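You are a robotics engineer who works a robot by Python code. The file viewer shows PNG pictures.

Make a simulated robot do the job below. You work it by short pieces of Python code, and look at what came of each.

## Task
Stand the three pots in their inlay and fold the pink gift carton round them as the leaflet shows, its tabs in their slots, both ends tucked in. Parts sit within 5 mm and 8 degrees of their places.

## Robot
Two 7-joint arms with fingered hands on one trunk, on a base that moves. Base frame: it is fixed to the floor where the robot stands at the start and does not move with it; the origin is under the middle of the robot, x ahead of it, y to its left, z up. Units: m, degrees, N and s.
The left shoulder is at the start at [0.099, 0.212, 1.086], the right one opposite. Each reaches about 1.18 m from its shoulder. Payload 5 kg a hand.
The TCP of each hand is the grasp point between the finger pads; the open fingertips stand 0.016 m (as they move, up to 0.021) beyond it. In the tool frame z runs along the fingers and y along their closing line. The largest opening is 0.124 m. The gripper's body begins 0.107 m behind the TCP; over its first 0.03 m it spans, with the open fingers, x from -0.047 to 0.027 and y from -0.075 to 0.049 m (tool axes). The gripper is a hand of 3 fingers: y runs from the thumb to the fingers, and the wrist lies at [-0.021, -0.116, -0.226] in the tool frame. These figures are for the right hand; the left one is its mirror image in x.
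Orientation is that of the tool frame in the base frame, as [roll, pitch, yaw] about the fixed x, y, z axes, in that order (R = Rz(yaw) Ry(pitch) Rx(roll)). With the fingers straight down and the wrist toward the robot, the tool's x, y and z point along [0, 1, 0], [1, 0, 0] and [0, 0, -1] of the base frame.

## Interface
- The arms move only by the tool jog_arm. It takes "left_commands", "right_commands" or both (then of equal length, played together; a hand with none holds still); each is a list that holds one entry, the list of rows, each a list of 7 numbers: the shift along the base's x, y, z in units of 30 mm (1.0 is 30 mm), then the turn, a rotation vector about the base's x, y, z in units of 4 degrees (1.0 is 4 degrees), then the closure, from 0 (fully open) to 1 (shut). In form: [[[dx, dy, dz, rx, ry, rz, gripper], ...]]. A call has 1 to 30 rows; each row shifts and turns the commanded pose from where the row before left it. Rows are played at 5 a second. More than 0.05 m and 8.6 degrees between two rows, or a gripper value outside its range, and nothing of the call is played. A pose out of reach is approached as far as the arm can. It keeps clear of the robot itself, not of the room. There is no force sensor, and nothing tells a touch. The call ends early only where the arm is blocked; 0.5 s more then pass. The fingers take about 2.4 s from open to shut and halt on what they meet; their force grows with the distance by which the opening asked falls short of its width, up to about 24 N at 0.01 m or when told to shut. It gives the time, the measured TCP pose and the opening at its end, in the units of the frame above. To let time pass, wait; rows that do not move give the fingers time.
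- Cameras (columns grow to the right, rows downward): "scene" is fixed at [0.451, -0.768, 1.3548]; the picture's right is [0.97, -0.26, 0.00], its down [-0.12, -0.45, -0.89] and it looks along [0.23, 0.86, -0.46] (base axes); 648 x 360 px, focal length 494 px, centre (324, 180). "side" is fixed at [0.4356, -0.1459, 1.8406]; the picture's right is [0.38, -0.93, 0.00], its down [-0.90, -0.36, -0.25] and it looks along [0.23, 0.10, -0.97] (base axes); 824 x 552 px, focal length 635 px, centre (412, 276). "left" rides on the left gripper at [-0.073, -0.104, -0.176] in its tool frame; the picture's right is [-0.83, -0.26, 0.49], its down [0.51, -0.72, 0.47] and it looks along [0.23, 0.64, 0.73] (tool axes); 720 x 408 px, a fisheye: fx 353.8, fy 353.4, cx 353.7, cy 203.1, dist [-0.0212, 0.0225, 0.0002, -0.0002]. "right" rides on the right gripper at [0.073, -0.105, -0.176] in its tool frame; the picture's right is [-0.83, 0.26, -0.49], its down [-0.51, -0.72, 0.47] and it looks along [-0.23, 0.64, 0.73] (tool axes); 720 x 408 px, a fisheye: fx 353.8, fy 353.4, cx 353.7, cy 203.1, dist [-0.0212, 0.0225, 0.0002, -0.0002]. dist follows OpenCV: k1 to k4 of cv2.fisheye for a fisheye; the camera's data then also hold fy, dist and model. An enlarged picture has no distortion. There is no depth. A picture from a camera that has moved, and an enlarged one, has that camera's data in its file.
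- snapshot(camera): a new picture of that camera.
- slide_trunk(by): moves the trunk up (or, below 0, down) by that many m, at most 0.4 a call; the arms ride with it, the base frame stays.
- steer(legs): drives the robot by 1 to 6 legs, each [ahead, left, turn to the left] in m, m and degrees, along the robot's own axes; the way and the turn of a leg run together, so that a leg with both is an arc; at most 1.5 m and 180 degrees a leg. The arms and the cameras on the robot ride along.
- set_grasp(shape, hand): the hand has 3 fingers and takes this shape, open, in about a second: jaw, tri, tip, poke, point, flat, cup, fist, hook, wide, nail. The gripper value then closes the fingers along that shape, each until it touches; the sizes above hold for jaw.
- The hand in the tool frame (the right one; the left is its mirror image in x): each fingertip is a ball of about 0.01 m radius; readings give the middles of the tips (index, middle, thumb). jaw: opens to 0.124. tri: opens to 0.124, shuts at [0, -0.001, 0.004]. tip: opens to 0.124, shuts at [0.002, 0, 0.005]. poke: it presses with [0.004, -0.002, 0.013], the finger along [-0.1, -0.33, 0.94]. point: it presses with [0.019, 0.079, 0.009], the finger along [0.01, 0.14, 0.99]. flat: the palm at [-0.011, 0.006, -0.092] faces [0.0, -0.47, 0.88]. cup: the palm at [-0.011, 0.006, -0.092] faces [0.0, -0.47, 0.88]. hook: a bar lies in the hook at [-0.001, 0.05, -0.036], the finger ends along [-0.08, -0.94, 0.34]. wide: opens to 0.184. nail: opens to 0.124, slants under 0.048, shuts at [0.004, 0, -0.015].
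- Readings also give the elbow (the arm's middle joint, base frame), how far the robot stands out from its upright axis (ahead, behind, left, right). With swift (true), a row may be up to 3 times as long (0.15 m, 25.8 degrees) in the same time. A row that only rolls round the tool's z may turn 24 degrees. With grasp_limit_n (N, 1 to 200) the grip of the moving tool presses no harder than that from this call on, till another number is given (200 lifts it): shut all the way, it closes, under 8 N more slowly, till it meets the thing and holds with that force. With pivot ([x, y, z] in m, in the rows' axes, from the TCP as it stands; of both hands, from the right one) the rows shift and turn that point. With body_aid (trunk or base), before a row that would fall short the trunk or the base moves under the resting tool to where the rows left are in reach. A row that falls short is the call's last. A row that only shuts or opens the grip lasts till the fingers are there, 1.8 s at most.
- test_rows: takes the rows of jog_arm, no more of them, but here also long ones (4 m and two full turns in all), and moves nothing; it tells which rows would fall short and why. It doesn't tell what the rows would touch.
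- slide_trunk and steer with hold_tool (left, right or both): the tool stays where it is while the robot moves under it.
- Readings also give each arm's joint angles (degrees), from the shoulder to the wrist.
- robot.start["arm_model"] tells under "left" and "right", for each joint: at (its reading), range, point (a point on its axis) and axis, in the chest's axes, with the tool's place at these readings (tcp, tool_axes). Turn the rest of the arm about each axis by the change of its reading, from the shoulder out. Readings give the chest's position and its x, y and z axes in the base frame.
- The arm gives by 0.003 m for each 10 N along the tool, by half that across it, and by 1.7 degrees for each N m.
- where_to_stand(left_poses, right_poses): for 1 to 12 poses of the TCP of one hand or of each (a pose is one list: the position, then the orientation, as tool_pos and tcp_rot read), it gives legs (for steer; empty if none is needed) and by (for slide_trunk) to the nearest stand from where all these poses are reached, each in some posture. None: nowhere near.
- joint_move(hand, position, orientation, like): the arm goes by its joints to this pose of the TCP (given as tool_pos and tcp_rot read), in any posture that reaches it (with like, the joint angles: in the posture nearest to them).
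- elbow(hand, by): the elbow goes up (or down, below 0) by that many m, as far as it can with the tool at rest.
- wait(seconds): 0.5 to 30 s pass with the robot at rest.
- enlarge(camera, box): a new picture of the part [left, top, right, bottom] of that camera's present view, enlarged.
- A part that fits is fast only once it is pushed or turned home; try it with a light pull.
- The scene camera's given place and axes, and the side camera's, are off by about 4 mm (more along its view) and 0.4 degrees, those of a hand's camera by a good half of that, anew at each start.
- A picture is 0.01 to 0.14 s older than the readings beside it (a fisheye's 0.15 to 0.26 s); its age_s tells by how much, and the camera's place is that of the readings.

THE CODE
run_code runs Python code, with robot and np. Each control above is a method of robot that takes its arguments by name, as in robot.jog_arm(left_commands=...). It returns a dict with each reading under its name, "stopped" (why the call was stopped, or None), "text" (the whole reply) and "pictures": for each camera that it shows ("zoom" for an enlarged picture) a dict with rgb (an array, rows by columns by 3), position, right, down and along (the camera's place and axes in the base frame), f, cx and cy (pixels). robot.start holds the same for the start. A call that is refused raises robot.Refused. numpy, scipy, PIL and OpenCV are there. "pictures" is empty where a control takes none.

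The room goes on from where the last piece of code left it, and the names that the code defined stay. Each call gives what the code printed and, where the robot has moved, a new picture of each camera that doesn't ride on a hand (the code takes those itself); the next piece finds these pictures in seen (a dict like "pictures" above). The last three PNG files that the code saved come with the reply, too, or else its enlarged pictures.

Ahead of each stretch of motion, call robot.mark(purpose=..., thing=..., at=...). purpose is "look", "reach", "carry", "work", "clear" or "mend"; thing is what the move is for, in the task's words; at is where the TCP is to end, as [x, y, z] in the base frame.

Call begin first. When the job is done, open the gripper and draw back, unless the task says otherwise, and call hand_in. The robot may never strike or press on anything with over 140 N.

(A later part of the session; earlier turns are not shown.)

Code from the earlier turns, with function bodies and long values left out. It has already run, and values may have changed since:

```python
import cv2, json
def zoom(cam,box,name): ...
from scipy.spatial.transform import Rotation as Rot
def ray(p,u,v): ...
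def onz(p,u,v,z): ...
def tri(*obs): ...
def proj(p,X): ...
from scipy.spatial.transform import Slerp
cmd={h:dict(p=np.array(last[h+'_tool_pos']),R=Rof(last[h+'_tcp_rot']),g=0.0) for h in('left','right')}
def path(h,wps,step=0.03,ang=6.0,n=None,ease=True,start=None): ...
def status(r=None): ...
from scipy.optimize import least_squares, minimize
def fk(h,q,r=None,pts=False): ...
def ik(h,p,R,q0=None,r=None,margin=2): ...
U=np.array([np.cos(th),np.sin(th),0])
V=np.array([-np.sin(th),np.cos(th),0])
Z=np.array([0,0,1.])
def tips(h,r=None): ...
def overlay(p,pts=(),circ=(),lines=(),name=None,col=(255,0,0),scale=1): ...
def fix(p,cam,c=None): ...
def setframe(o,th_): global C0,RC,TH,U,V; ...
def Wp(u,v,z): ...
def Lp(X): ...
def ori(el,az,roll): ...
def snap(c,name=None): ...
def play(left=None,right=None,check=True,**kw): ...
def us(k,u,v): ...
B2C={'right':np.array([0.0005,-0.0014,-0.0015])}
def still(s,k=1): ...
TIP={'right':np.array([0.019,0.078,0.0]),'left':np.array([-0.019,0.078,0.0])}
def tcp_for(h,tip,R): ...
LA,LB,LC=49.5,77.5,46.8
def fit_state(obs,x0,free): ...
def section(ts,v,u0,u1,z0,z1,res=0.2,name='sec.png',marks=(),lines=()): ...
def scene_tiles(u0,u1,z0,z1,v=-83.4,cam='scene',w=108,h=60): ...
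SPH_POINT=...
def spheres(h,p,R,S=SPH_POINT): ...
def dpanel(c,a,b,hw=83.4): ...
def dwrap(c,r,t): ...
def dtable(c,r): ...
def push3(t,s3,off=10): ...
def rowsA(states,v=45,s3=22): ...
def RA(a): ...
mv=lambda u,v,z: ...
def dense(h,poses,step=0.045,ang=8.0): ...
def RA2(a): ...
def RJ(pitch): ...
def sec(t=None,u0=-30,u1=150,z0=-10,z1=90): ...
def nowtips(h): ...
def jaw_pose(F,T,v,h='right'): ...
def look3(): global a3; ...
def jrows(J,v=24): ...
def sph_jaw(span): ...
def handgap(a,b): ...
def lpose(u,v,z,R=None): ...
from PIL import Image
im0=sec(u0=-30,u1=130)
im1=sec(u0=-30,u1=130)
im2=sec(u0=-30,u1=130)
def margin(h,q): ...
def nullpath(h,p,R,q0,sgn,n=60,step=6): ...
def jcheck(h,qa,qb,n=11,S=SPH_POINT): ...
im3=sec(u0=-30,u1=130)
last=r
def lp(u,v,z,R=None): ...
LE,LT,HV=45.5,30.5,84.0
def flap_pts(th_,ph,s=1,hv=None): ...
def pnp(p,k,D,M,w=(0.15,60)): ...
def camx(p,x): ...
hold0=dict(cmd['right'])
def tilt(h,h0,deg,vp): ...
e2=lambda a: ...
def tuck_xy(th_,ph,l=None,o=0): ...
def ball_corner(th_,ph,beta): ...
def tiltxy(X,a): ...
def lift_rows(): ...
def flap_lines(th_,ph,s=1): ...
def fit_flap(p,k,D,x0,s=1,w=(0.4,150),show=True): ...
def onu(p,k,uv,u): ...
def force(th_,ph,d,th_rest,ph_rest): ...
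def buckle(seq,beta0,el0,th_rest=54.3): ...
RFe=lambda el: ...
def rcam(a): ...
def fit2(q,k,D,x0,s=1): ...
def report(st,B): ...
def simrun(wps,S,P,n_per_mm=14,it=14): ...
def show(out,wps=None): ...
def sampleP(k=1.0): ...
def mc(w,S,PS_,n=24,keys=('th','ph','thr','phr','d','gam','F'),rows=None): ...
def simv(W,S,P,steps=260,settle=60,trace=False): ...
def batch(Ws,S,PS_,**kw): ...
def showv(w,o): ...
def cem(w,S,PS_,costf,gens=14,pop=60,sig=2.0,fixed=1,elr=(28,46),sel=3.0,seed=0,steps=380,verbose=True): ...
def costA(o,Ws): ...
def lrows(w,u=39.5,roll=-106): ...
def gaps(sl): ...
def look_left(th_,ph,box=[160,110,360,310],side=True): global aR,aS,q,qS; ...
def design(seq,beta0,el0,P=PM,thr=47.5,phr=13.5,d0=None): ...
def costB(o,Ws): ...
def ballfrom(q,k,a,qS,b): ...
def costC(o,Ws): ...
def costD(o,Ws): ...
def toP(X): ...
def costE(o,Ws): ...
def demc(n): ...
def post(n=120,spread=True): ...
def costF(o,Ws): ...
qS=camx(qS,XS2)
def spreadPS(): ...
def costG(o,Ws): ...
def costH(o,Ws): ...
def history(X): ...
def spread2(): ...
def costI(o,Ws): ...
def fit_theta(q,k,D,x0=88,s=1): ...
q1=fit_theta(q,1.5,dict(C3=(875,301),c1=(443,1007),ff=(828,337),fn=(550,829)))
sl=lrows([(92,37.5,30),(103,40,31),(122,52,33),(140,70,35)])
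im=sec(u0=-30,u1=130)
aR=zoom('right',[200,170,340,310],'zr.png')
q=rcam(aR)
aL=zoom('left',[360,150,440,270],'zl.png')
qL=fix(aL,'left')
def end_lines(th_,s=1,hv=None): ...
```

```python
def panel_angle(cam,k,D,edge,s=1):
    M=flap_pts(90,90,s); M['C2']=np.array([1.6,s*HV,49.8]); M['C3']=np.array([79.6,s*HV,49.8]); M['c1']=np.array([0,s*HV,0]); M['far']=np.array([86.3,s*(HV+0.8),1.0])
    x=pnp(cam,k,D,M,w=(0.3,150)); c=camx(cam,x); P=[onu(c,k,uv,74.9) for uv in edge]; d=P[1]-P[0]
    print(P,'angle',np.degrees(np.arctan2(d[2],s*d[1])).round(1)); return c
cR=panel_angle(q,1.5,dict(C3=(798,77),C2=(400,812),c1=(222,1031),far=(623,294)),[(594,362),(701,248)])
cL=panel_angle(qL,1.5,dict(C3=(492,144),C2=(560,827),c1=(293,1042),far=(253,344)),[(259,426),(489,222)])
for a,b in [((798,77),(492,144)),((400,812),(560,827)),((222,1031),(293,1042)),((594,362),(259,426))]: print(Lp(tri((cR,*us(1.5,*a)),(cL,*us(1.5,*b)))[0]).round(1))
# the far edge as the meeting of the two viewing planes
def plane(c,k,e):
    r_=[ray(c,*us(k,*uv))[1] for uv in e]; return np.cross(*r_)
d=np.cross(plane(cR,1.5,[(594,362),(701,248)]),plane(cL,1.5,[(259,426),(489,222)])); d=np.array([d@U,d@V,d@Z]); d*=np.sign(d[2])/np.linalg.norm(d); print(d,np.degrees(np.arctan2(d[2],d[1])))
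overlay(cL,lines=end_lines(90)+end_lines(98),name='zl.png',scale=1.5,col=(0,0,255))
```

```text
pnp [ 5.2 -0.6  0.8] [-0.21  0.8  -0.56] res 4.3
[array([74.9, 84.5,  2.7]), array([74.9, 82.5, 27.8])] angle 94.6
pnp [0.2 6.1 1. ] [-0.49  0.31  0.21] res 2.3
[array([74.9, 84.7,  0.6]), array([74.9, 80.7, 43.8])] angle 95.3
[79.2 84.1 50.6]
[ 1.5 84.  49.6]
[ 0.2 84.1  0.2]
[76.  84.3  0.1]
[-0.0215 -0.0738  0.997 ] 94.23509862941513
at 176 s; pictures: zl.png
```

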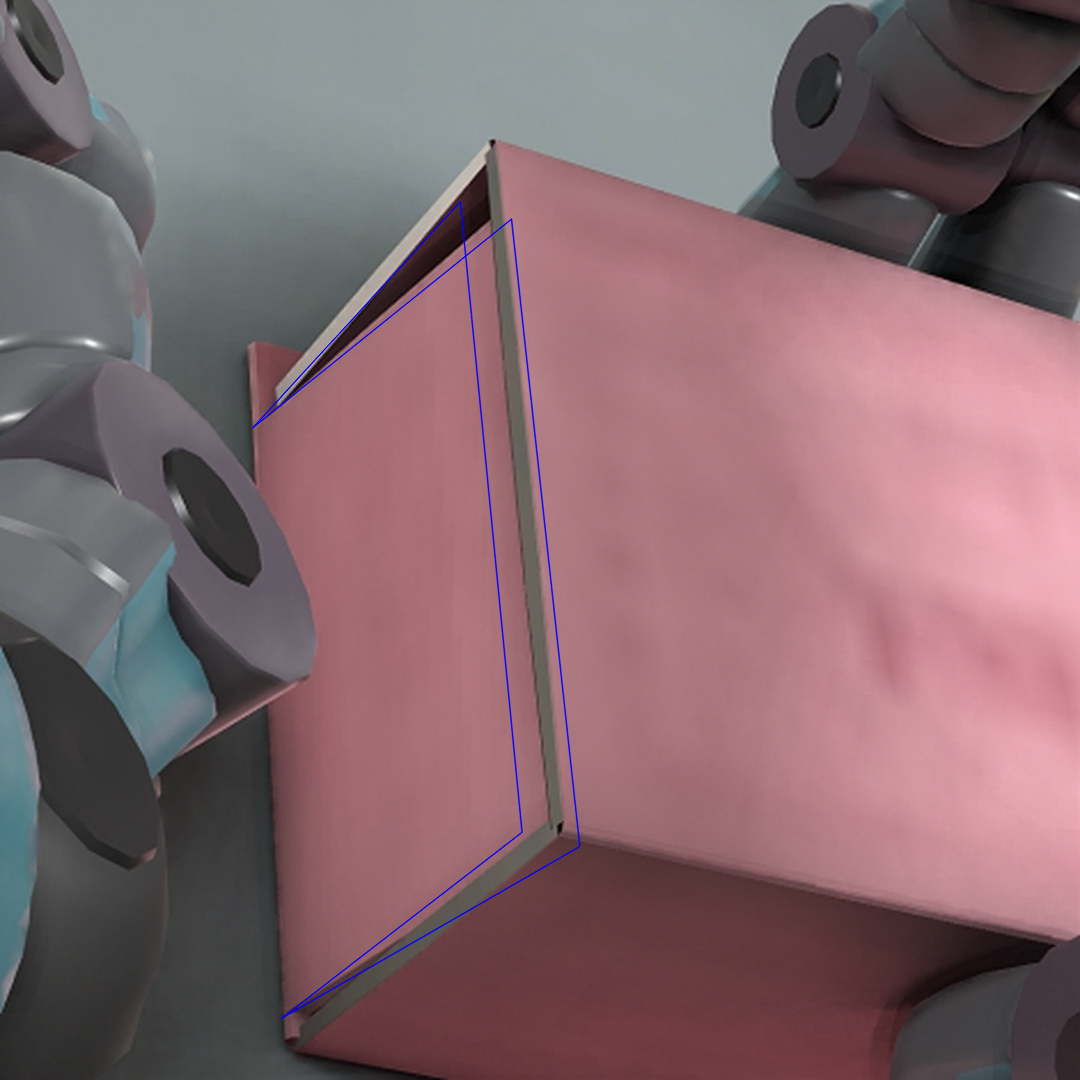

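```python
Mv=np.diag([1,-1,1.]); RCm=RC.as_matrix()
def mirrorR(R): return Rot.from_matrix(RCm@Mv@RCm.T@R.as_matrix()@np.diag([-1,1,1.]))
print(np.degrees((mirrorR(ori(38,-90,-106))*ori(38,90,106).inv()).magnitude()))
def rp(u,x,z,el,roll=106): R=ori(el,90,roll); return (tcp_for('right',Wp(u,-x,z),R),R,0)
qr=np.array(last['right_joint angles'])
for k in [(39,178,75,38,115),(39,176,11,38,115),(39,140,57,38,115),(39,88,62,40,106),(39,70,72,34,106),(39,137,69,58,106),(39,115,45,50,106),(39,100,47,44,106),(39,89,56,15,106),(39,88,36,30,106)]:
    p,R,_=rp(*k); qr,e1,e2_=ik('right',p,R,qr); c,r_=spheres('right',p,R); far=c[:,1]<-235
    print(k,np.round(qr),round(e1+e2_,1),'margin',round(margin('right',qr)),'table',dtable(c[1:],r_[1:]).min().round(),'board',(c[far,2]-r_[far]).min().round() if far.any() else None)
ql=np.array(last['left_joint angles'])
for v_ in(-10,-22):
  for F,T in [((106,110),(-28,108)),((94,42),(-14,40))]:
    p,R,g=jaw_pose(F,T,v_,'left'); q_,e1,e2_=ik('left',p,R,ql); print(v_,np.round(q_),round(e1+e2_,1),round(margin('left',q_)),np.round(fk('left',q_,pts=True)[2][3],2))
sd=fix(snap('side'),'side'); print([Lp(onz(sd,*uv,C0[2]+0.01)).round() for uv in[(438,304),(460,195),(602,339)]])
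```

```text
3.0713356925382446e-14
(39, 178, 75, 38, 115) [ 17.  35.  19. 124.  69. -84.  49.] 0.0 margin 20 table 75.0 board 107.0
(39, 176, 11, 38, 115) [ 14.  32.  18. 120.  67. -79.  43.] 0.0 margin 24 table 11.0 board 43.0
(39, 140, 57, 38, 115) [ 17.  32.  16. 126.  65. -83.  51.] 0.0 margin 18 table 57.0 board 118.0
(39, 88, 62, 40, 106) [ 16.  30.  12. 128.  63. -78.  44.] 0.0 margin 16 table 56.0 board 157.0
(39, 70, 72, 34, 106) [ 16.  28.  13. 128.  66. -77.  45.] 0.0 margin 16 table 63.0 board 149.0
(39, 137, 69, 58, 106) [ 19.  37.  10. 132.  53. -84.  44.] 0.0 margin 12 table 73.0 board 207.0
(39, 115, 45, 50, 106) [ 16.  33.  11. 129.  56. -79.  43.] 0.0 margin 15 table 45.0 board 166.0
(39, 100, 47, 44, 106) [ 15.  31.  12. 128.  60. -78.  43.] 0.0 margin 16 table 44.0 board 153.0
(39, 89, 56, 15, 106) [ 14.  21.  19. 118.  83. -76.  37.] 0.0 margin 26 table 35.0 board 67.0
(39, 88, 36, 30, 106) [ 14.  24.  15. 123.  70. -76.  38.] 0.0 margin 21 table 24.0 board 100.0
-10 [  92.   15.  -81.  114.   33. -105.   91.] 0.0 10 [0.45 0.57 1.12]
-10 [  86.   15.  -83.  112.   26. -101.   91.] 0.0 14 [0.43 0.57 1.08]
-22 [  92.   13.  -81.  113.   33. -106.   91.] 0.0 9 [0.45 0.56 1.12]
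-22 [  86.   14.  -84.  111.   26. -102.   91.] 0.0 13 [0.43 0.56 1.08]
[array([  24., -256.,   10.]), array([ 210., -257.,   10.]), array([  19., -513.,   10.])]
at 176 s; pictures: none, as the robot has not moved
```

```python
import inspect
status()
a=snap('scene','s.png'); b=snap('side','d.png')
```

```text
left [0.5061, 0.2673, 0.9317] [-158.8, 52.0, 127.6] gap 0.0001 err mm [ 0.9  0.  -2.5] deg [ 0.1 -0.2  0.3] q [56.3, 53.6, -63.6, 138.0, 18.8, -54.6, 121.9]
right [0.6077, 0.1717, 0.9041] [176.3, -0.1, 101.1] gap 0.0741 err mm [0.5 0.7 1.3] deg [ 0.1 -0.1  0.1] q [58.8, 44.4, -51.6, 129.5, 23.1, -87.1, 58.1]
t 175.7 stopped None
at 176 s; pictures: s.png, d.png
```

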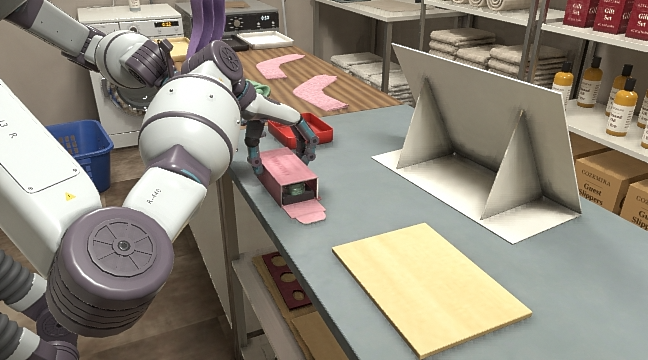

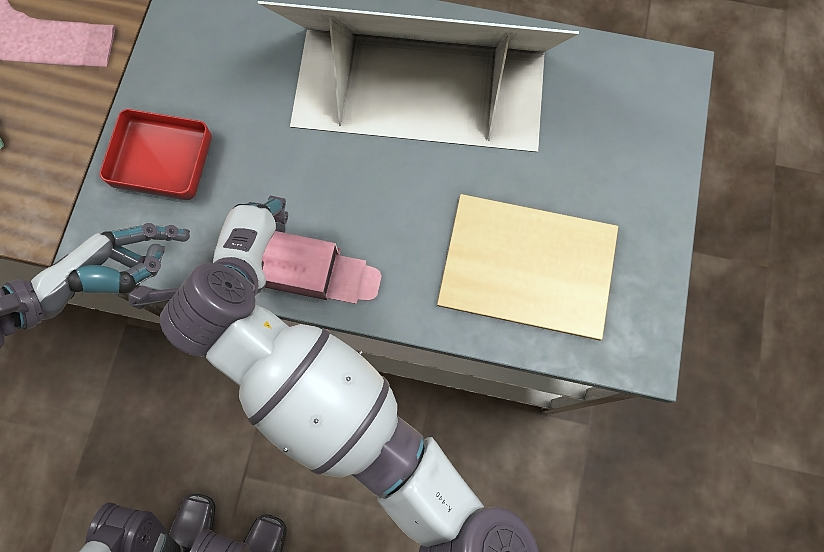

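```python
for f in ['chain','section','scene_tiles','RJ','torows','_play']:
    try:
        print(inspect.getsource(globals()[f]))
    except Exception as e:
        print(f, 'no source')
o=sec(); print(type(o))
```

```text
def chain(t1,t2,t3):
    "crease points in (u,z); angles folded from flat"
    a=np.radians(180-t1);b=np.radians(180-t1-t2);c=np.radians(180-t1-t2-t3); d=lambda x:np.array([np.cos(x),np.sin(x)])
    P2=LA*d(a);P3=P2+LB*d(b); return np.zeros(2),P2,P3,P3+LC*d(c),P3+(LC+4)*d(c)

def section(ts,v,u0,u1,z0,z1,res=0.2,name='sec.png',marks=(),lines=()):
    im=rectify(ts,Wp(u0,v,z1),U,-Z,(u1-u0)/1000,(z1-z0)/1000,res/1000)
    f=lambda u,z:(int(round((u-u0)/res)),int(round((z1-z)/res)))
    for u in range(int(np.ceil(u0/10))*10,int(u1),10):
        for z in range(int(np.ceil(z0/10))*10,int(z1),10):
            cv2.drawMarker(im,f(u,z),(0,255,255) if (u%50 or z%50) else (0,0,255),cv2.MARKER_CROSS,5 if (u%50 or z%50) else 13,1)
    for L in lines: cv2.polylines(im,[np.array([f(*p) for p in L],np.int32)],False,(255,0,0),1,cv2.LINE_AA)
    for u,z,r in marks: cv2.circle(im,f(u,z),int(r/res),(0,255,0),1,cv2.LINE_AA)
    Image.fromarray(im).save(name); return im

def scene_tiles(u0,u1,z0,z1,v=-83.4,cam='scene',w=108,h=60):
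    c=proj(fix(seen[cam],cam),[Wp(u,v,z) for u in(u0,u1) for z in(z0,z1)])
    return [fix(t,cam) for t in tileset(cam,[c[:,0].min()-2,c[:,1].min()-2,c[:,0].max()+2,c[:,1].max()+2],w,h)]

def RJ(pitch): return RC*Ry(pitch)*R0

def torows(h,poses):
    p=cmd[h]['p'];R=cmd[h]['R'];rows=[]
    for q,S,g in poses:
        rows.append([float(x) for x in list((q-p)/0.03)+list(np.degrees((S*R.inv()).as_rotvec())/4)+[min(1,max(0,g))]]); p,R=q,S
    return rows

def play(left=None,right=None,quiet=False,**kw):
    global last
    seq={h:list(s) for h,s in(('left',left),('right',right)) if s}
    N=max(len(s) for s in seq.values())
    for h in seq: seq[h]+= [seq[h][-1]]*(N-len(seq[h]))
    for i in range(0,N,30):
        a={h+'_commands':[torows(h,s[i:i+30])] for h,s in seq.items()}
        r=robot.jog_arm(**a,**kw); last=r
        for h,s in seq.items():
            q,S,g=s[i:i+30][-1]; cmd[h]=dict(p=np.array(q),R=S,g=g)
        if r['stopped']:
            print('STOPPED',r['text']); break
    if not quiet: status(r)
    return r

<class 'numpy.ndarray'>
at 176 s; pictures: sec.png
```

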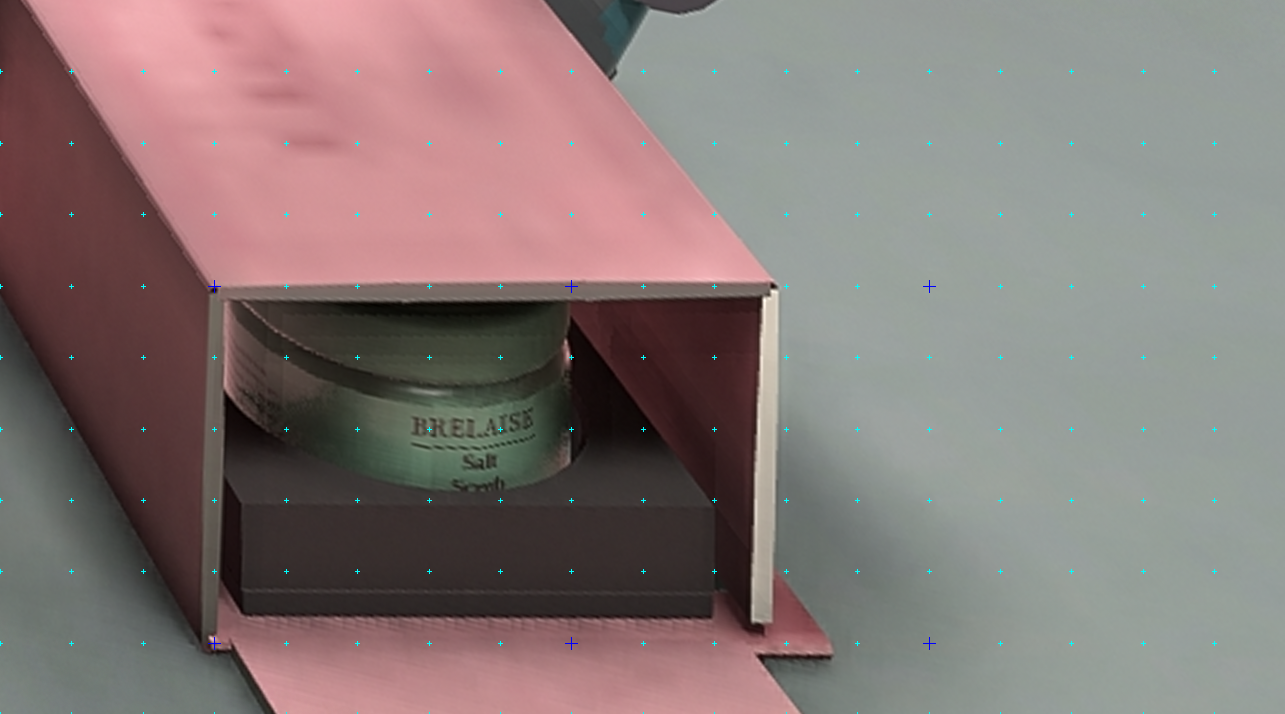

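```python
print(Lp(tips('right')-B2C['right']*0).round(1))
def pitchj(h0,deg,c=(-10,0,37),dz=0):
    c=Wp(*c); Rr=Rot.from_rotvec(V*np.radians(deg)); return (c+Rr.apply(h0['p']-c)+mv(0,0,dz),Rr*h0['R'],1.0)
s=[pitchj(hold0,1.2,dz=-0.3),pitchj(hold0,2.4,dz=-0.6)]
robot.mark(purpose="work",thing="front wall of the pink gift carton, tabs pressed home in their slots",at=[float(x) for x in s[-1][0]])
r=play(right=still(s,1))
print(Lp(tips('right')).round(1))
o=sec()
```

```text
[[ 86.1  29.4  40.2]
 [ 85.6   5.9  41.6]
 [-11.1  22.1  35.7]]
left [0.506, 0.2673, 0.9314] [-158.8, 52.0, 127.5] gap 0.0001 err mm [ 0.8  0.  -2.8] deg [ 0.1 -0.2  0.2] q [56.4, 53.6, -63.6, 138.0, 18.8, -54.6, 121.8]
right [0.6076, 0.1712, 0.9021] [178.2, -0.2, 101.0] gap 0.0734 err mm [0.3 0.1 2. ] deg [ 0.3 -0.5  0. ] q [59.4, 44.0, -51.3, 128.6, 25.1, -87.7, 57.4]
t 176.4 stopped None
[[ 85.2  28.7  37.3]
 [ 85.3   5.3  38.1]
 [-11.4  21.7  35.4]]
at 176 s; pictures: scene, side, sec.png
```

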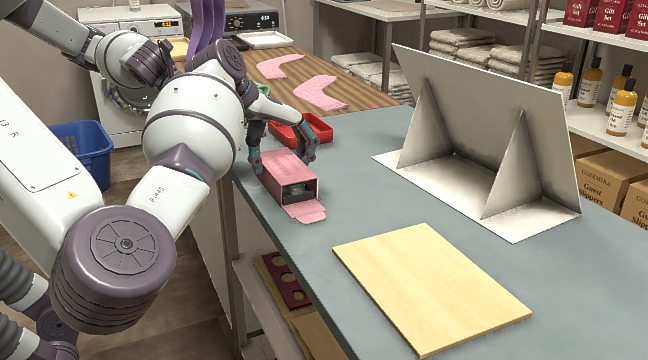

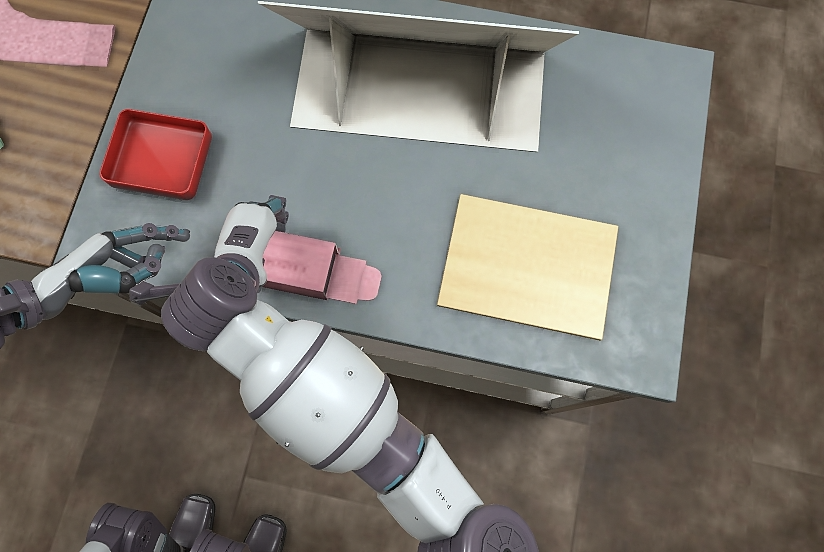

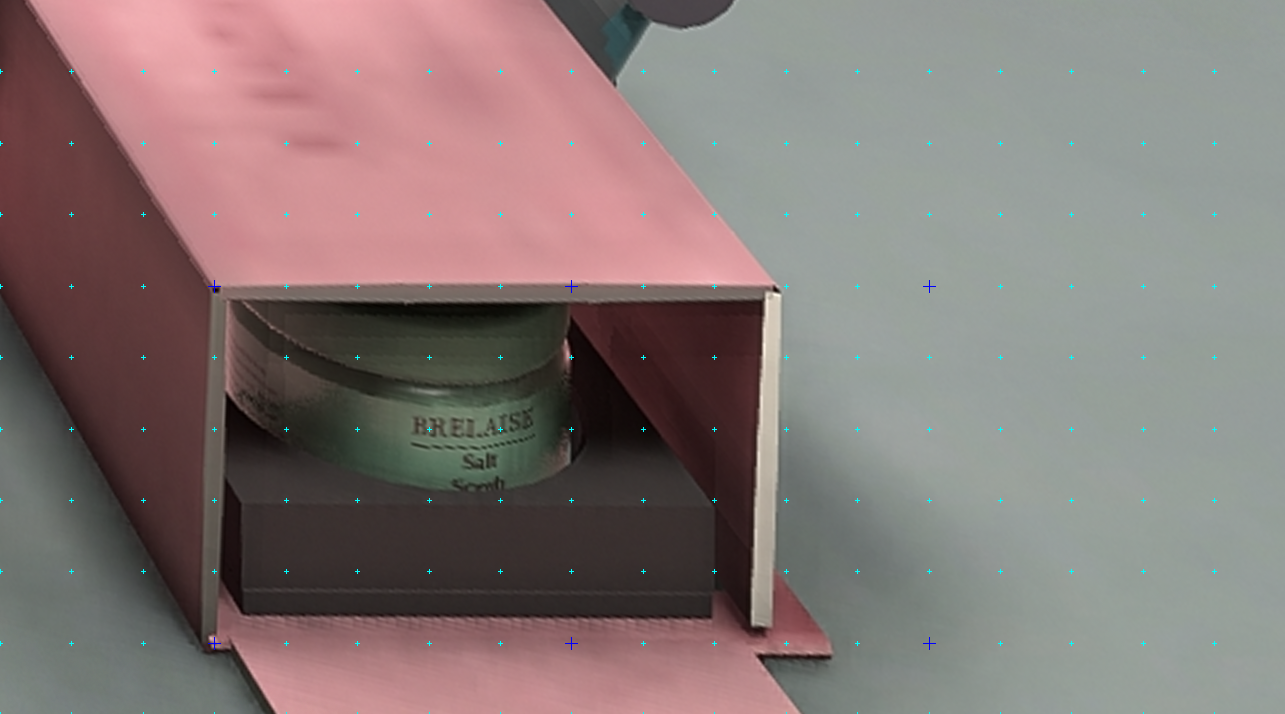

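```python
import os,glob,time
print([(os.path.basename(f),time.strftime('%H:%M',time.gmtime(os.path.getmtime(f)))) for f in sorted(glob.glob('*.png'),key=os.path.getmtime)])
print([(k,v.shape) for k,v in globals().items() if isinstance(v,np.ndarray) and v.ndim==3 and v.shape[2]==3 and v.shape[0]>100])
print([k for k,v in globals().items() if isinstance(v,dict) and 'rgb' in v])
print(LA, LB, LC)
p=fix(seen['scene'],'scene'); c=proj(p,Wp(77,-80,3))[0]; print(c)
z=zoom('scene',[int(c[0])-27,int(c[1])-18,int(c[0])+27,int(c[1])+12],'z.png')
```

```text
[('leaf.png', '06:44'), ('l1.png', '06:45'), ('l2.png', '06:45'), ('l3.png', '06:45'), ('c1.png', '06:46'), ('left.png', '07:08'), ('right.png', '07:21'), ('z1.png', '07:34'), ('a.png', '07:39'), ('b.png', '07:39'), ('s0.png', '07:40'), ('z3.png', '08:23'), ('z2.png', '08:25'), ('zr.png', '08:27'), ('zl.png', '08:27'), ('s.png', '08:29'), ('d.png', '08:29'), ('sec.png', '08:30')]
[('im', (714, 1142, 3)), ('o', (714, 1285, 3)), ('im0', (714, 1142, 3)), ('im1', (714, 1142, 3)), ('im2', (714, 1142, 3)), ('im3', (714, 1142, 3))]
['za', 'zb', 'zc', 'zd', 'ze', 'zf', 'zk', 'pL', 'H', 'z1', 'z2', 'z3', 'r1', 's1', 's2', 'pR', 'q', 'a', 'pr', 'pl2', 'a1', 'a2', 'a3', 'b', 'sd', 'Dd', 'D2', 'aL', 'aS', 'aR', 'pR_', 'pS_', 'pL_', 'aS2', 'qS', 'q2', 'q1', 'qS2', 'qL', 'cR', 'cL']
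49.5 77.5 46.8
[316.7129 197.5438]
at 176 s; pictures: z.png
```

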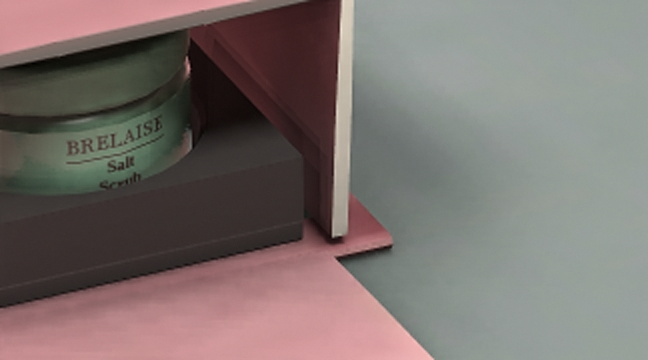

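```python
ims=[im0,im1,im2,im3,im]
row=[]
for I in ims:
    row.append(cv2.resize(I[::1,::1],None,fx=0.4,fy=0.4,interpolation=cv2.INTER_AREA))
Image.fromarray(np.vstack([np.hstack(row[:3]),np.hstack(row[3:]+[row[0]*0])])).save('a.png')
```

```text
at 176 s; pictures: a.png
```

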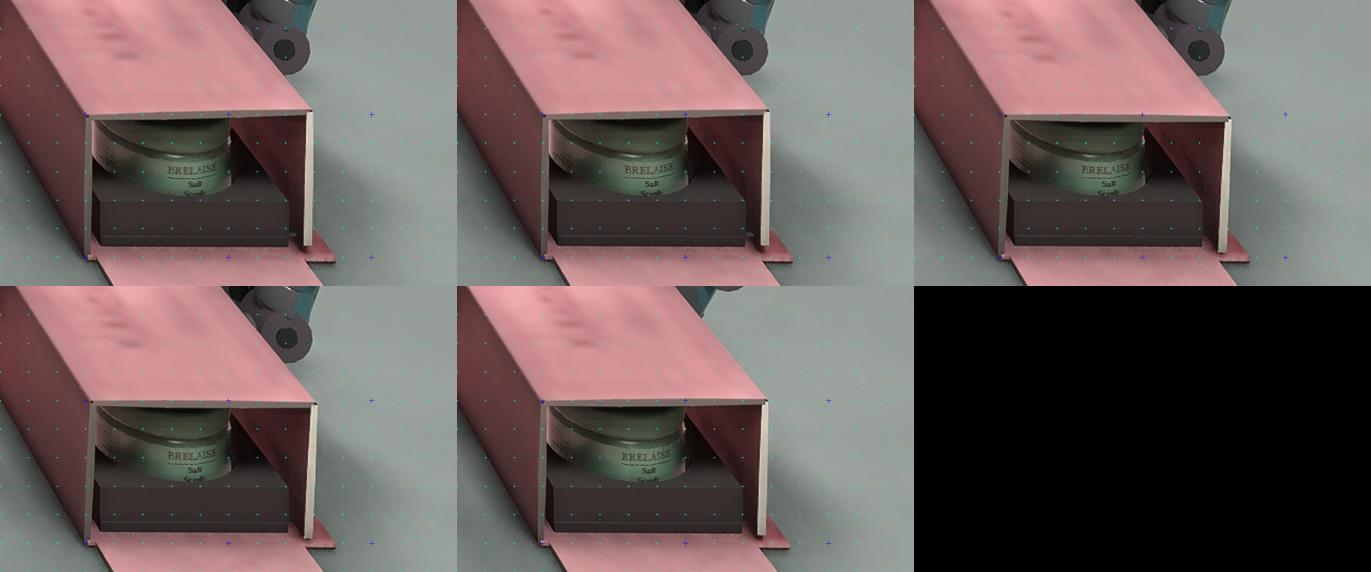

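```python
row=[cv2.resize(I[560:680,700:860],None,fx=2.6,fy=2.6,interpolation=cv2.INTER_CUBIC) for I in [im0,im1,im2,im3,im,o]]
Image.fromarray(np.vstack([np.hstack(row[:3]),np.hstack(row[3:])])).save('a.png')
```

```text
at 176 s; pictures: a.png
```

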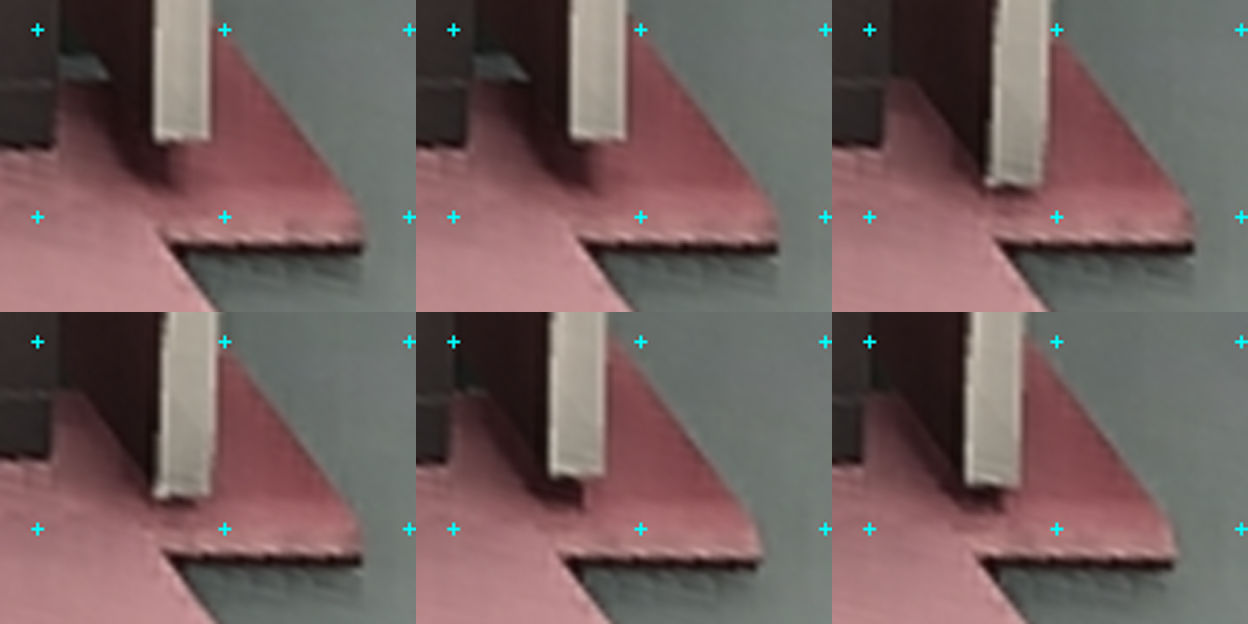

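```python
def dbox(c,r,lo=(-1.5,-84.5,-1.25),hi=(80,84.5,50.5)):
    d=np.maximum(0,np.maximum(np.array(lo)-c,c-np.array(hi))); return np.linalg.norm(d,axis=1)-r
hr=cmd['right']
for u,v,z,el in[(72,68,66,36),(72,68,55,36),(72,70,55,36),(72,68,55,42)]:
    a=lp(u,v,z,ori(el,-90,-106)); c,r_=spheres('left',a[0],a[1]); d=dbox(c,r_)
    print((u,v,z,el),'box',d.round(0)[:14],'hands',handgap((c,r_),spheres('right',hr['p'],hr['R'],sph_jaw(98))),handgap((c,r_),spheres('right',hr['p'],hr['R'],sph_jaw(112))), ik('left',a[0],a[1])[0].round(0))
print(SPH_POINT)
```

```text
(72, 68, 66, 36) box [ 7. 14. 34. 59. 79. 36. 38. 60. 86. 13. 29. 45. 72. 77.] hands (18.7, (17, 18)) (18.7, (17, 18)) [ 61.  42. -66. 132.  19. -61. 120.]
(72, 68, 55, 36) box [-4.  3. 24. 50. 70. 25. 27. 50. 77.  7. 22. 39. 66. 70.] hands (13.3, (17, 18)) (13.3, (17, 18)) [ 60.  42. -66. 131.  18. -60. 120.]
(72, 70, 55, 36) box [-4.  3. 25. 51. 71. 25. 27. 51. 78.  8. 23. 40. 67. 71.] hands (15.0, (17, 18)) (15.0, (17, 18)) [ 60.  42. -66. 131.  18. -60. 120.]
(72, 68, 55, 42) box [-4.  4. 26. 52. 72. 27. 29. 52. 79.  8. 23. 40. 67. 71.] hands (2.2, (17, 18)) (2.2, (17, 18)) [ 63.  40. -68. 131.  20. -67. 118.]
[[  19.    78.     0.     9. ]
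 [  19.    75.5  -16.    11.5]
 [  19.    65.   -43.    12.5]
 [  19.    52.   -68.    11. ]
 [  17.    40.   -92.    14. ]
 [  23.    37.   -33.    11. ]
 [  23.    15.   -35.    15. ]
 [  20.    -8.   -65.    17. ]
 [  10.   -25.  -100.    22. ]
 [ -15.    21.   -31.    14. ]
 [ -14.   -13.   -36.    13. ]
 [ -14.    30.   -60.    11. ]
 [ -12.    40.   -90.    14. ]
 [  -5.    15.  -110.    30. ]
 [  -8.   -20.  -135.    35. ]
 [ -15.   -60.  -165.    36. ]
 [ -21.  -116.  -226.    62. ]
 [  73.  -105.  -176.    26. ]]
at 176 s; pictures: none, as the robot has not moved
```

```python
Rl=ori(34,-90,-106)
w=[lp(68,80,71,Rl),lp(72,70,63,Rl)]
s=path('left',w,step=0.022)+[lp(72,70,58,Rl),lp(72,70,54.5,Rl)]
print([Lp(a[0]-B2C['left']+a[1].apply(TIP['left'])).round(0).tolist() for a in s])
robot.mark(purpose="work",thing="front wall of the pink gift carton, tabs pressed home in their slots",at=[float(x) for x in s[-1][0]])
r=play(left=s)
print(Lp(tips('left')[0]).round(1))
o2=sec()
def foot(Is,name='a.png'):
    Image.fromarray(np.hstack([cv2.resize(I[560:680,700:860],None,fx=2.6,fy=2.6,interpolation=cv2.INTER_CUBIC) for I in Is])).save(name)
foot([im3,o,o2])
```

```text
[[44.0, 130.0, 70.0], [53.0, 114.0, 71.0], [60.0, 99.0, 71.0], [66.0, 84.0, 71.0], [70.0, 74.0, 68.0], [72.0, 70.0, 63.0], [72.0, 70.0, 58.0], [72.0, 70.0, 54.0]]
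left [0.55, 0.2068, 0.92] [-159.2, 53.5, 127.3] gap 0.0001 err mm [-0.4  2.   1.2] deg [-0.  -1.1  0.3] q [58.0, 42.9, -64.9, 131.0, 16.1, -57.1, 120.9]
right [0.6074, 0.1713, 0.9018] [178.3, -0.2, 101.0] gap 0.0733 err mm [0.1 0.2 1.7] deg [ 0.3 -0.4  0. ] q [59.3, 44.0, -51.4, 128.5, 25.2, -87.7, 57.3]
t 178.4 stopped None
[70.5 68.8 59.3]
at 178 s; pictures: scene, side, sec.png, a.png
```

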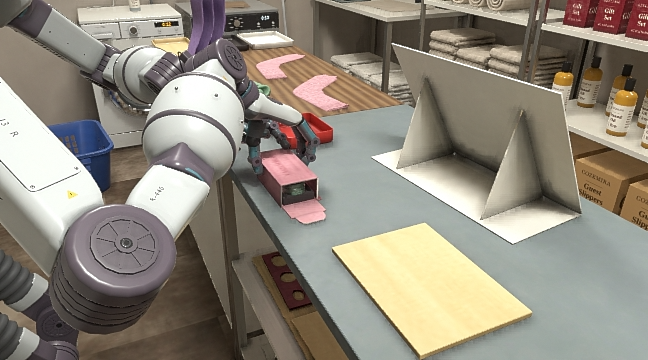

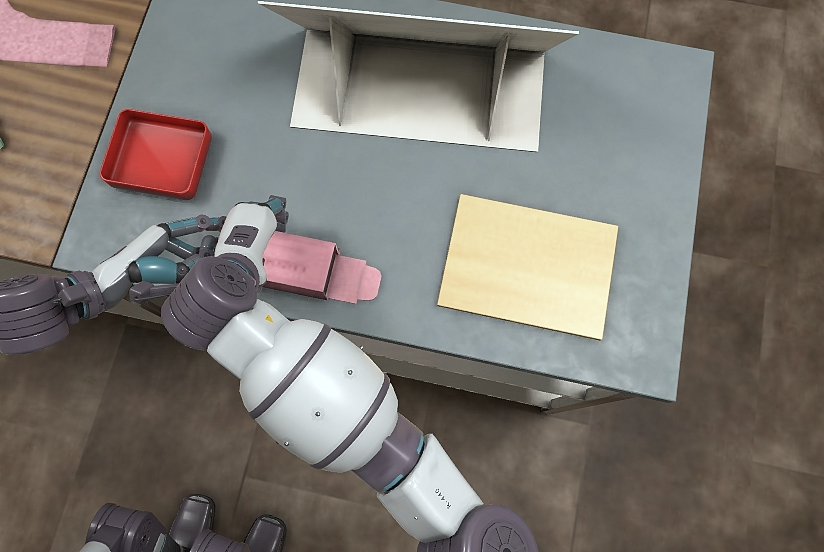

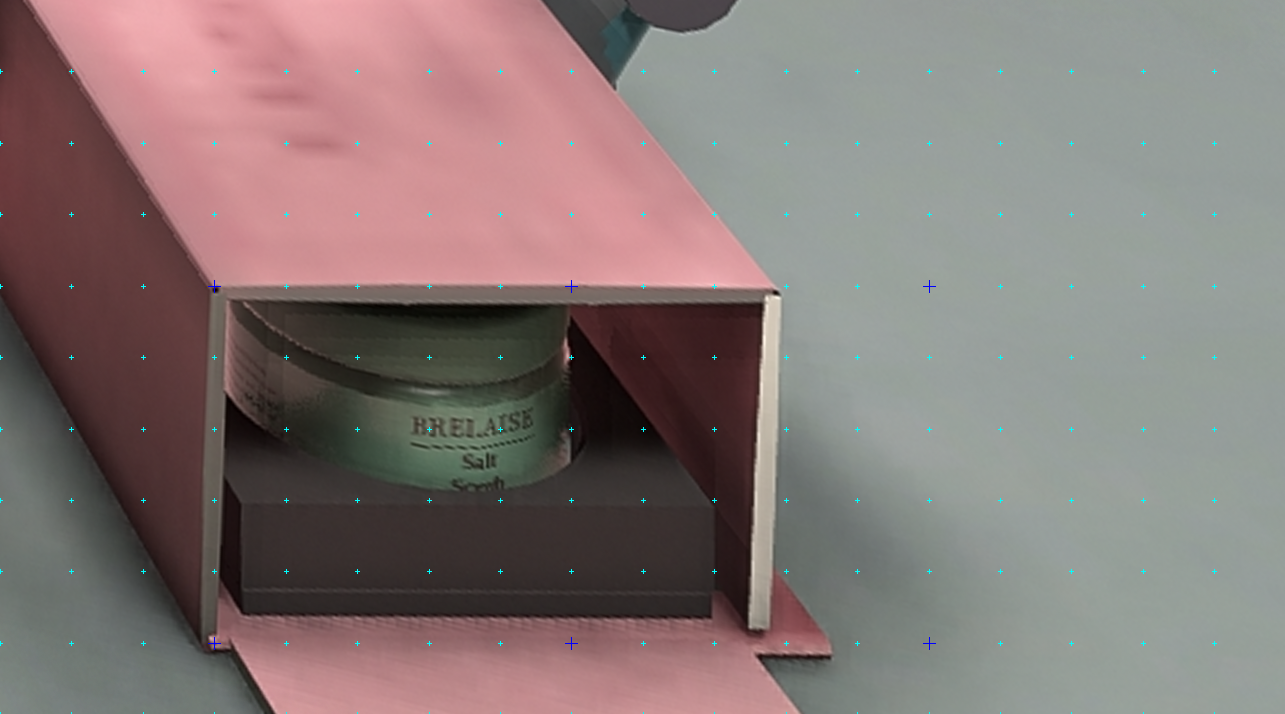

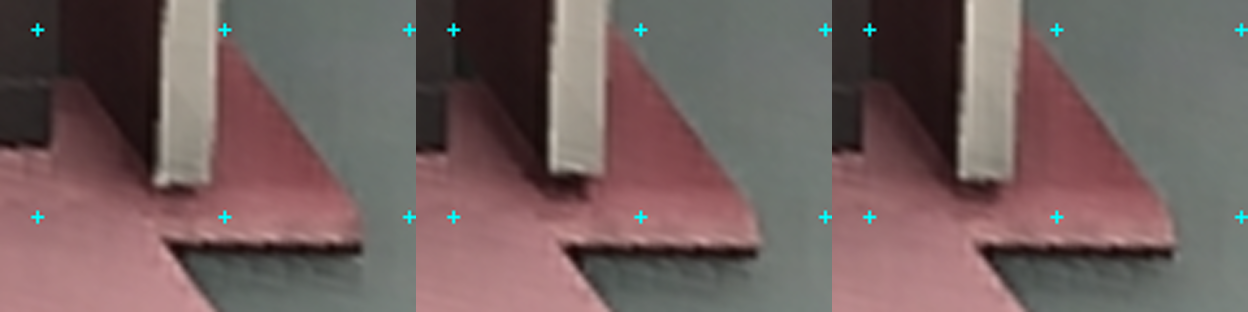

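```python
hr=dict(cmd['right'])
robot.mark(purpose="clear",thing="pink gift carton",at=[float(x) for x in hr['p']])
r=play(right=[(hr['p'],hr['R'],0.22)],check=False)
print(Lp(tips('right')).round(1),Lp(tips('left')[0]).round(1))
o3=sec(); foot([im3,o2,o3])
```

```text
left [0.5501, 0.2064, 0.9223] [-159.8, 53.9, 126.4] gap 0.0001 err mm [-0.3  1.6  3.5] deg [-0.1 -1.6 -0.1] q [58.0, 42.9, -64.9, 131.0, 15.9, -56.7, 120.6]
right [0.6069, 0.1716, 0.8995] [178.6, -0.1, 101.1] gap 0.0947 err mm [-0.4  0.5 -0.6] deg [ 0.1 -0.2  0.1] q [59.3, 43.9, -51.4, 128.2, 25.3, -87.7, 57.3]
t 180.5 stopped None
[[ 97.9  30.4  34.6]
 [ 97.    5.7  33.5]
 [-19.   21.6  33.4]] [70.  68.7 59.7]
at 180 s; pictures: scene, side, sec.png, a.png
```

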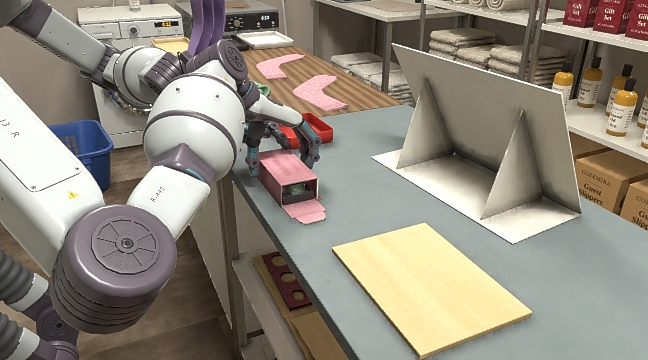

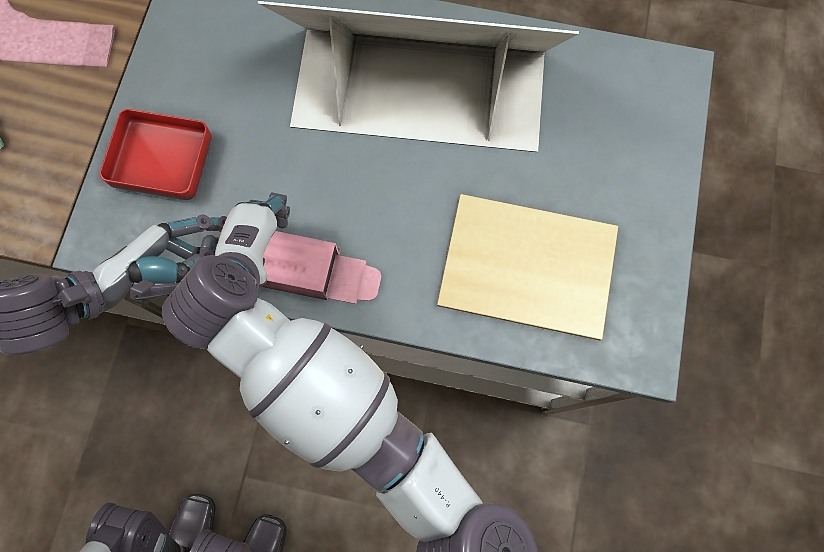

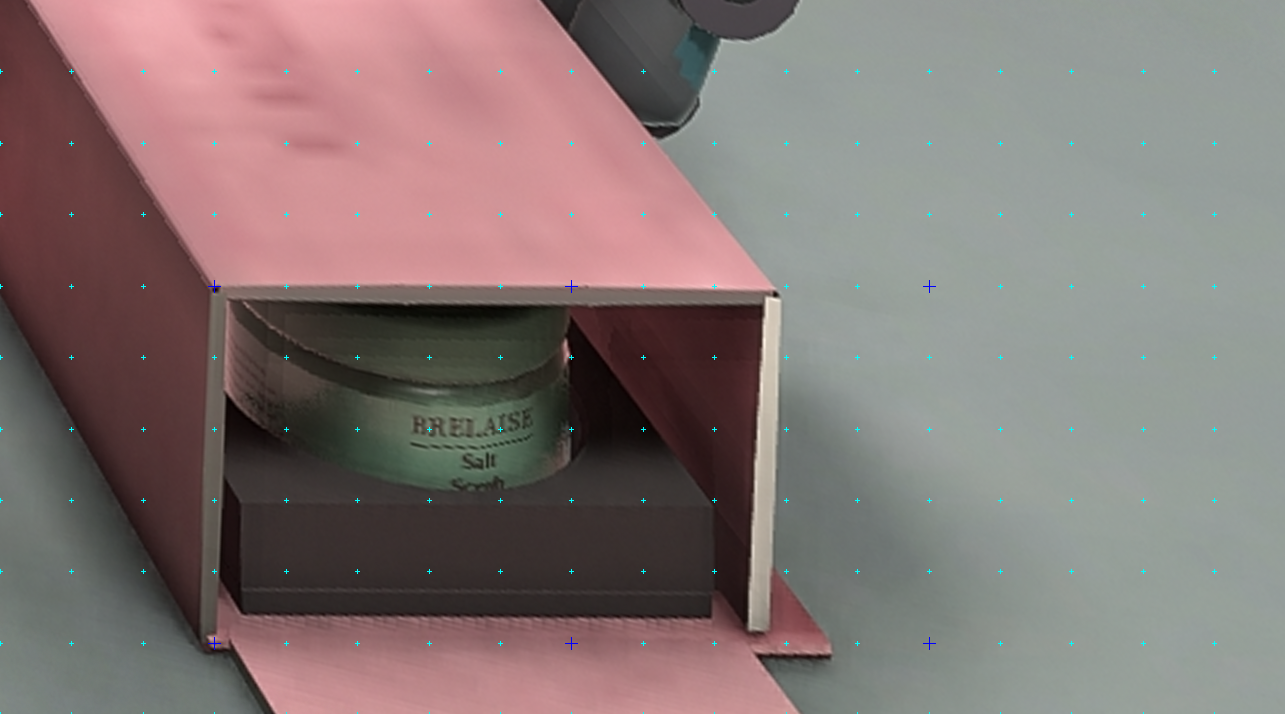

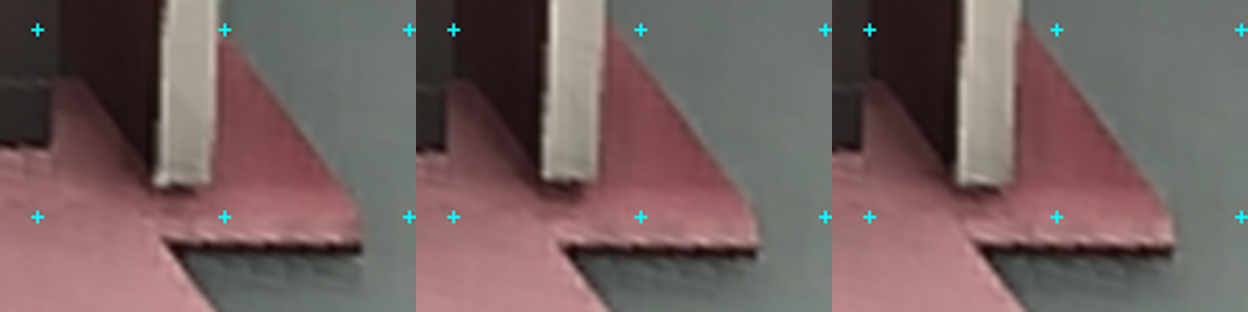

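```python
hr=cmd['right']
hovR=rp(38,180,72,38,115); hovR=(hovR[0],hovR[1],0.22)
print('angle',np.degrees((hovR[1]*hr['R'].inv()).magnitude()))
sl=Slerp([0,1],Rot.concatenate([hr['R'],hovR[1]]))
wR=[(hr['p']+mv(0,-6,38),hr['R'],0.22),(hr['p']+mv(-4,-50,62),sl(0.2),0.22),hovR]
sR=path('right',wR,step=0.03,ang=6.5)
hovL=jaw_pose((106,92),(-28,90),-20,'left'); hovL=(hovL[0],hovL[1],0)
hl=cmd['left']; print('angle',np.degrees((hovL[1]*hl['R'].inv()).magnitude()))
sl2=Slerp([0,1],Rot.concatenate([hl['R'],hovL[1]]))
wL=[(hl['p']+mv(0,2,14),hl['R'],0),(hl['p']+mv(4,-8,36),sl2(0.15),0),hovL]
sL=path('left',wL,step=0.03,ang=6.5)
print(len(sR),len(sL))
sL=[(hl['p'],hl['R'],0)]*3+sL
N=max(len(sR),len(sL)); sR+= [sR[-1]]*(N-len(sR)); sL+=[sL[-1]]*(N-len(sL))
qr=last['right_joint angles'];ql=last['left_joint angles']
for a,b in zip(sR,sL):
    cr,rr=spheres('right',a[0],a[1],sph_jaw(117)); cl,rl=spheres('left',b[0],b[1])
    qr,e1,_=ik('right',a[0],a[1],qr); ql,e2_,_=ik('left',b[0],b[1],ql)
    print('R box %.0f tab %.0f | L box %.0f | gap'%(dbox(cr,rr).min(),dtable(cr,rr).min(),dbox(cl,rl).min()),handgap((cr,rr),(cl,rl)),qr.round(0),round(e1,1),ql.round(0),round(e2_,1))
```

```text
angle 57.567523934515535
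angle 58.30161529887873
12 11
R box 6 tab 43 | L box -5 | gap (16.5, (18, 17)) [ 61.  44. -51. 129.  27. -90.  57.] 0.0 [ 58.  43. -65. 131.  18. -57. 121.] 0.0
R box 20 tab 67 | L box -5 | gap (28.0, (18, 17)) [ 62.  45. -48. 130.  30. -91.  57.] 0.0 [ 58.  43. -65. 131.  18. -57. 121.] 0.0
R box 33 tab 82 | L box -5 | gap (69.5, (0, 0)) [ 60.  48. -43. 130.  37. -88.  59.] 0.0 [ 58.  43. -65. 131.  18. -57. 121.] 0.0
R box 33 tab 83 | L box 11 | gap (90.8, (0, 0)) [ 57.  53. -38. 130.  43. -83.  61.] 0.0 [ 60.  43. -65. 132.  19. -59. 120.] 0.0
R box 28 tab 79 | L box 31 | gap (100.5, (0, 0)) [ 53.  57. -34. 129.  48. -77.  63.] 0.0 [ 65.  41. -66. 133.  23. -67. 117.] 0.0
R box 27 tab 76 | L box 34 | gap (111.6, (0, 0)) [ 48.  61. -30. 129.  53. -71.  64.] 0.0 [ 69.  38. -68. 132.  25. -73. 114.] 0.0
R box 33 tab 71 | L box 36 | gap (122.8, (0, 0)) [ 43.  65. -26. 128.  59. -65.  65.] 0.0 [ 73.  35. -70. 130.  26. -79. 110.] 0.0
R box 42 tab 66 | L box 37 | gap (134.1, (0, 0)) [ 37.  69. -22. 127.  64. -58.  66.] 0.0 [ 76.  32. -72. 128.  27. -84. 107.] 0.0
R box 55 tab 60 | L box 39 | gap (144.1, (18, 17)) [ 30.  74. -18. 126.  71. -49.  66.] 0.0 [ 80.  28. -74. 126.  29. -89. 104.] 0.0
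R box 69 tab 52 | L box 41 | gap (149.5, (18, 17)) [ 22.  81. -16. 125.  79. -38.  66.] 0.0 [ 83.  25. -76. 124.  30. -94. 101.] 0.0
R box 80 tab 46 | L box 44 | gap (146.4, (18, 17)) [ 18.  88. -18. 124.  88. -28.  63.] 0.0 [ 86.  21. -78. 120.  30. -98.  98.] 0.0
R box 85 tab 42 | L box 47 | gap (130.1, (18, 17)) [ 17.  91. -20. 123.  93. -23.  60.] 0.0 [  88.   18.  -80.  117.   31. -101.   95.] 0.0
R box 85 tab 42 | L box 49 | gap (109.7, (18, 17)) [ 17.  91. -20. 123.  93. -23.  60.] 0.0 [  90.   15.  -81.  114.   32. -103.   93.] 0.0
R box 85 tab 42 | L box 51 | gap (100.4, (18, 17)) [ 17.  91. -20. 123.  93. -23.  60.] 0.0 [  91.   14.  -82.  113.   32. -104.   91.] 0.0
at 180 s; pictures: none, as the robot has not moved
```

```python
robot.mark(purpose="reach",thing="green end flap of the pink gift carton",at=[float(x) for x in sR[-1][0]])
r=play(left=sL,right=sR,grasp_limit_n=200)
print(r['right_elbow'] if 'right_elbow' in r else [k for k in r])
```

```text
left [0.6144, 0.1269, 0.9563] [178.5, -0.1, 101.0] gap 0.0001 err mm [ 0.3 -0.4 -0.1] deg [0.1 0.1 0. ] q [91.2, 13.6, -82.4, 112.6, 31.9, -104.2, 91.7]
right [0.5651, -0.0318, 0.9452] [-151.9, -45.6, 64.3] gap 0.0947 err mm [1.  1.4 0.3] deg [-0.1 -0.2  0.2] q [11.4, 91.1, -14.0, 123.3, 93.2, -23.2, 59.4]
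t 183.8 stopped None
[0.1629, -0.464, 1.2798]
at 184 s; pictures: scene, side
```

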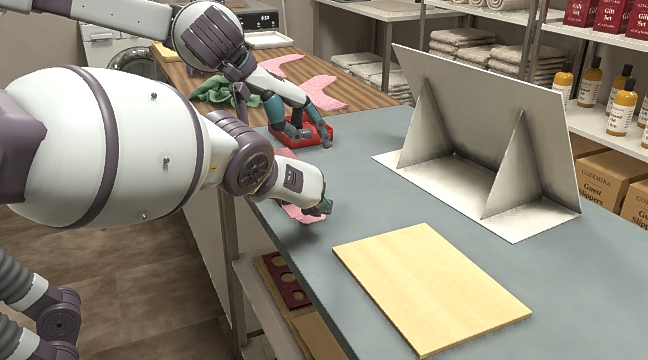

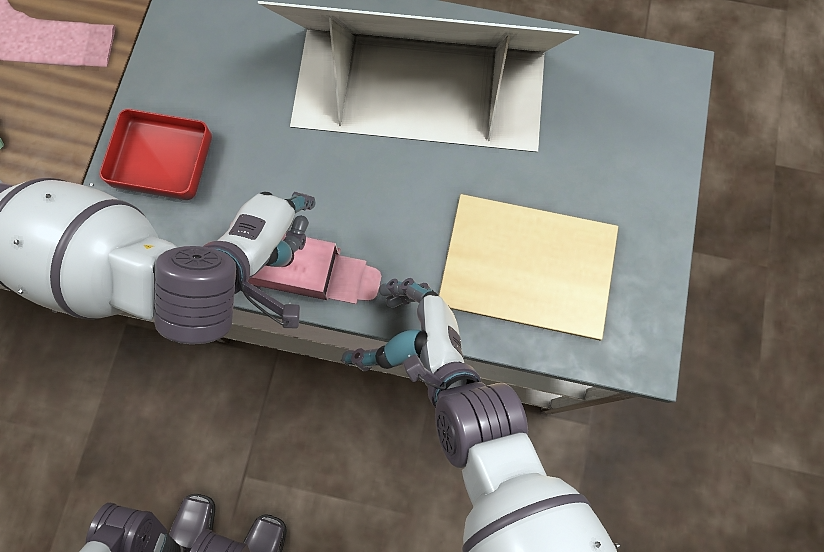

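```python
robot.mark(purpose="reach",thing="pink gift carton, to hold it while the green end is tucked",at=[float(x) for x in cmd['left']['p']])
r=robot.set_grasp(shape='jaw',hand='left'); last=r; cmd['left']['g']=0
r=robot.set_grasp(shape='point',hand='right'); last=r; cmd['right']['g']=0
status()
print(Lp(tips('left')).round(1),Lp(tips('right')).round(1))
pL=snap('left','zl.png'); pR=snap('right','zr.png'); sd=snap('side','d.png')
```

```text
left [0.6142, 0.1265, 0.9564] [178.4, 0.0, 101.1] gap 0.1165 err mm [ 0.1 -0.8  0. ] deg [-0.   0.   0.1] q [91.1, 13.7, -82.4, 112.7, 31.8, -104.1, 91.8]
right [0.5651, -0.0322, 0.9451] [-151.8, -45.7, 64.2] gap 0.0 err mm [1.  1.  0.2] deg [ 0.  -0.2  0.2] q [11.4, 91.1, -14.0, 123.3, 93.1, -23.2, 59.5]
t 186.4 stopped None
[[107.9 -31.7  91.8]
 [109.8  -8.3  91.6]
 [-34.5 -24.3  90.5]] [[  40.7 -182.3   71.6]
 [ -55.  -225.1  114.9]
 [   7.8 -194.4  107.9]]
at 187 s; pictures: scene, side, zl.png, zr.png, d.png
```

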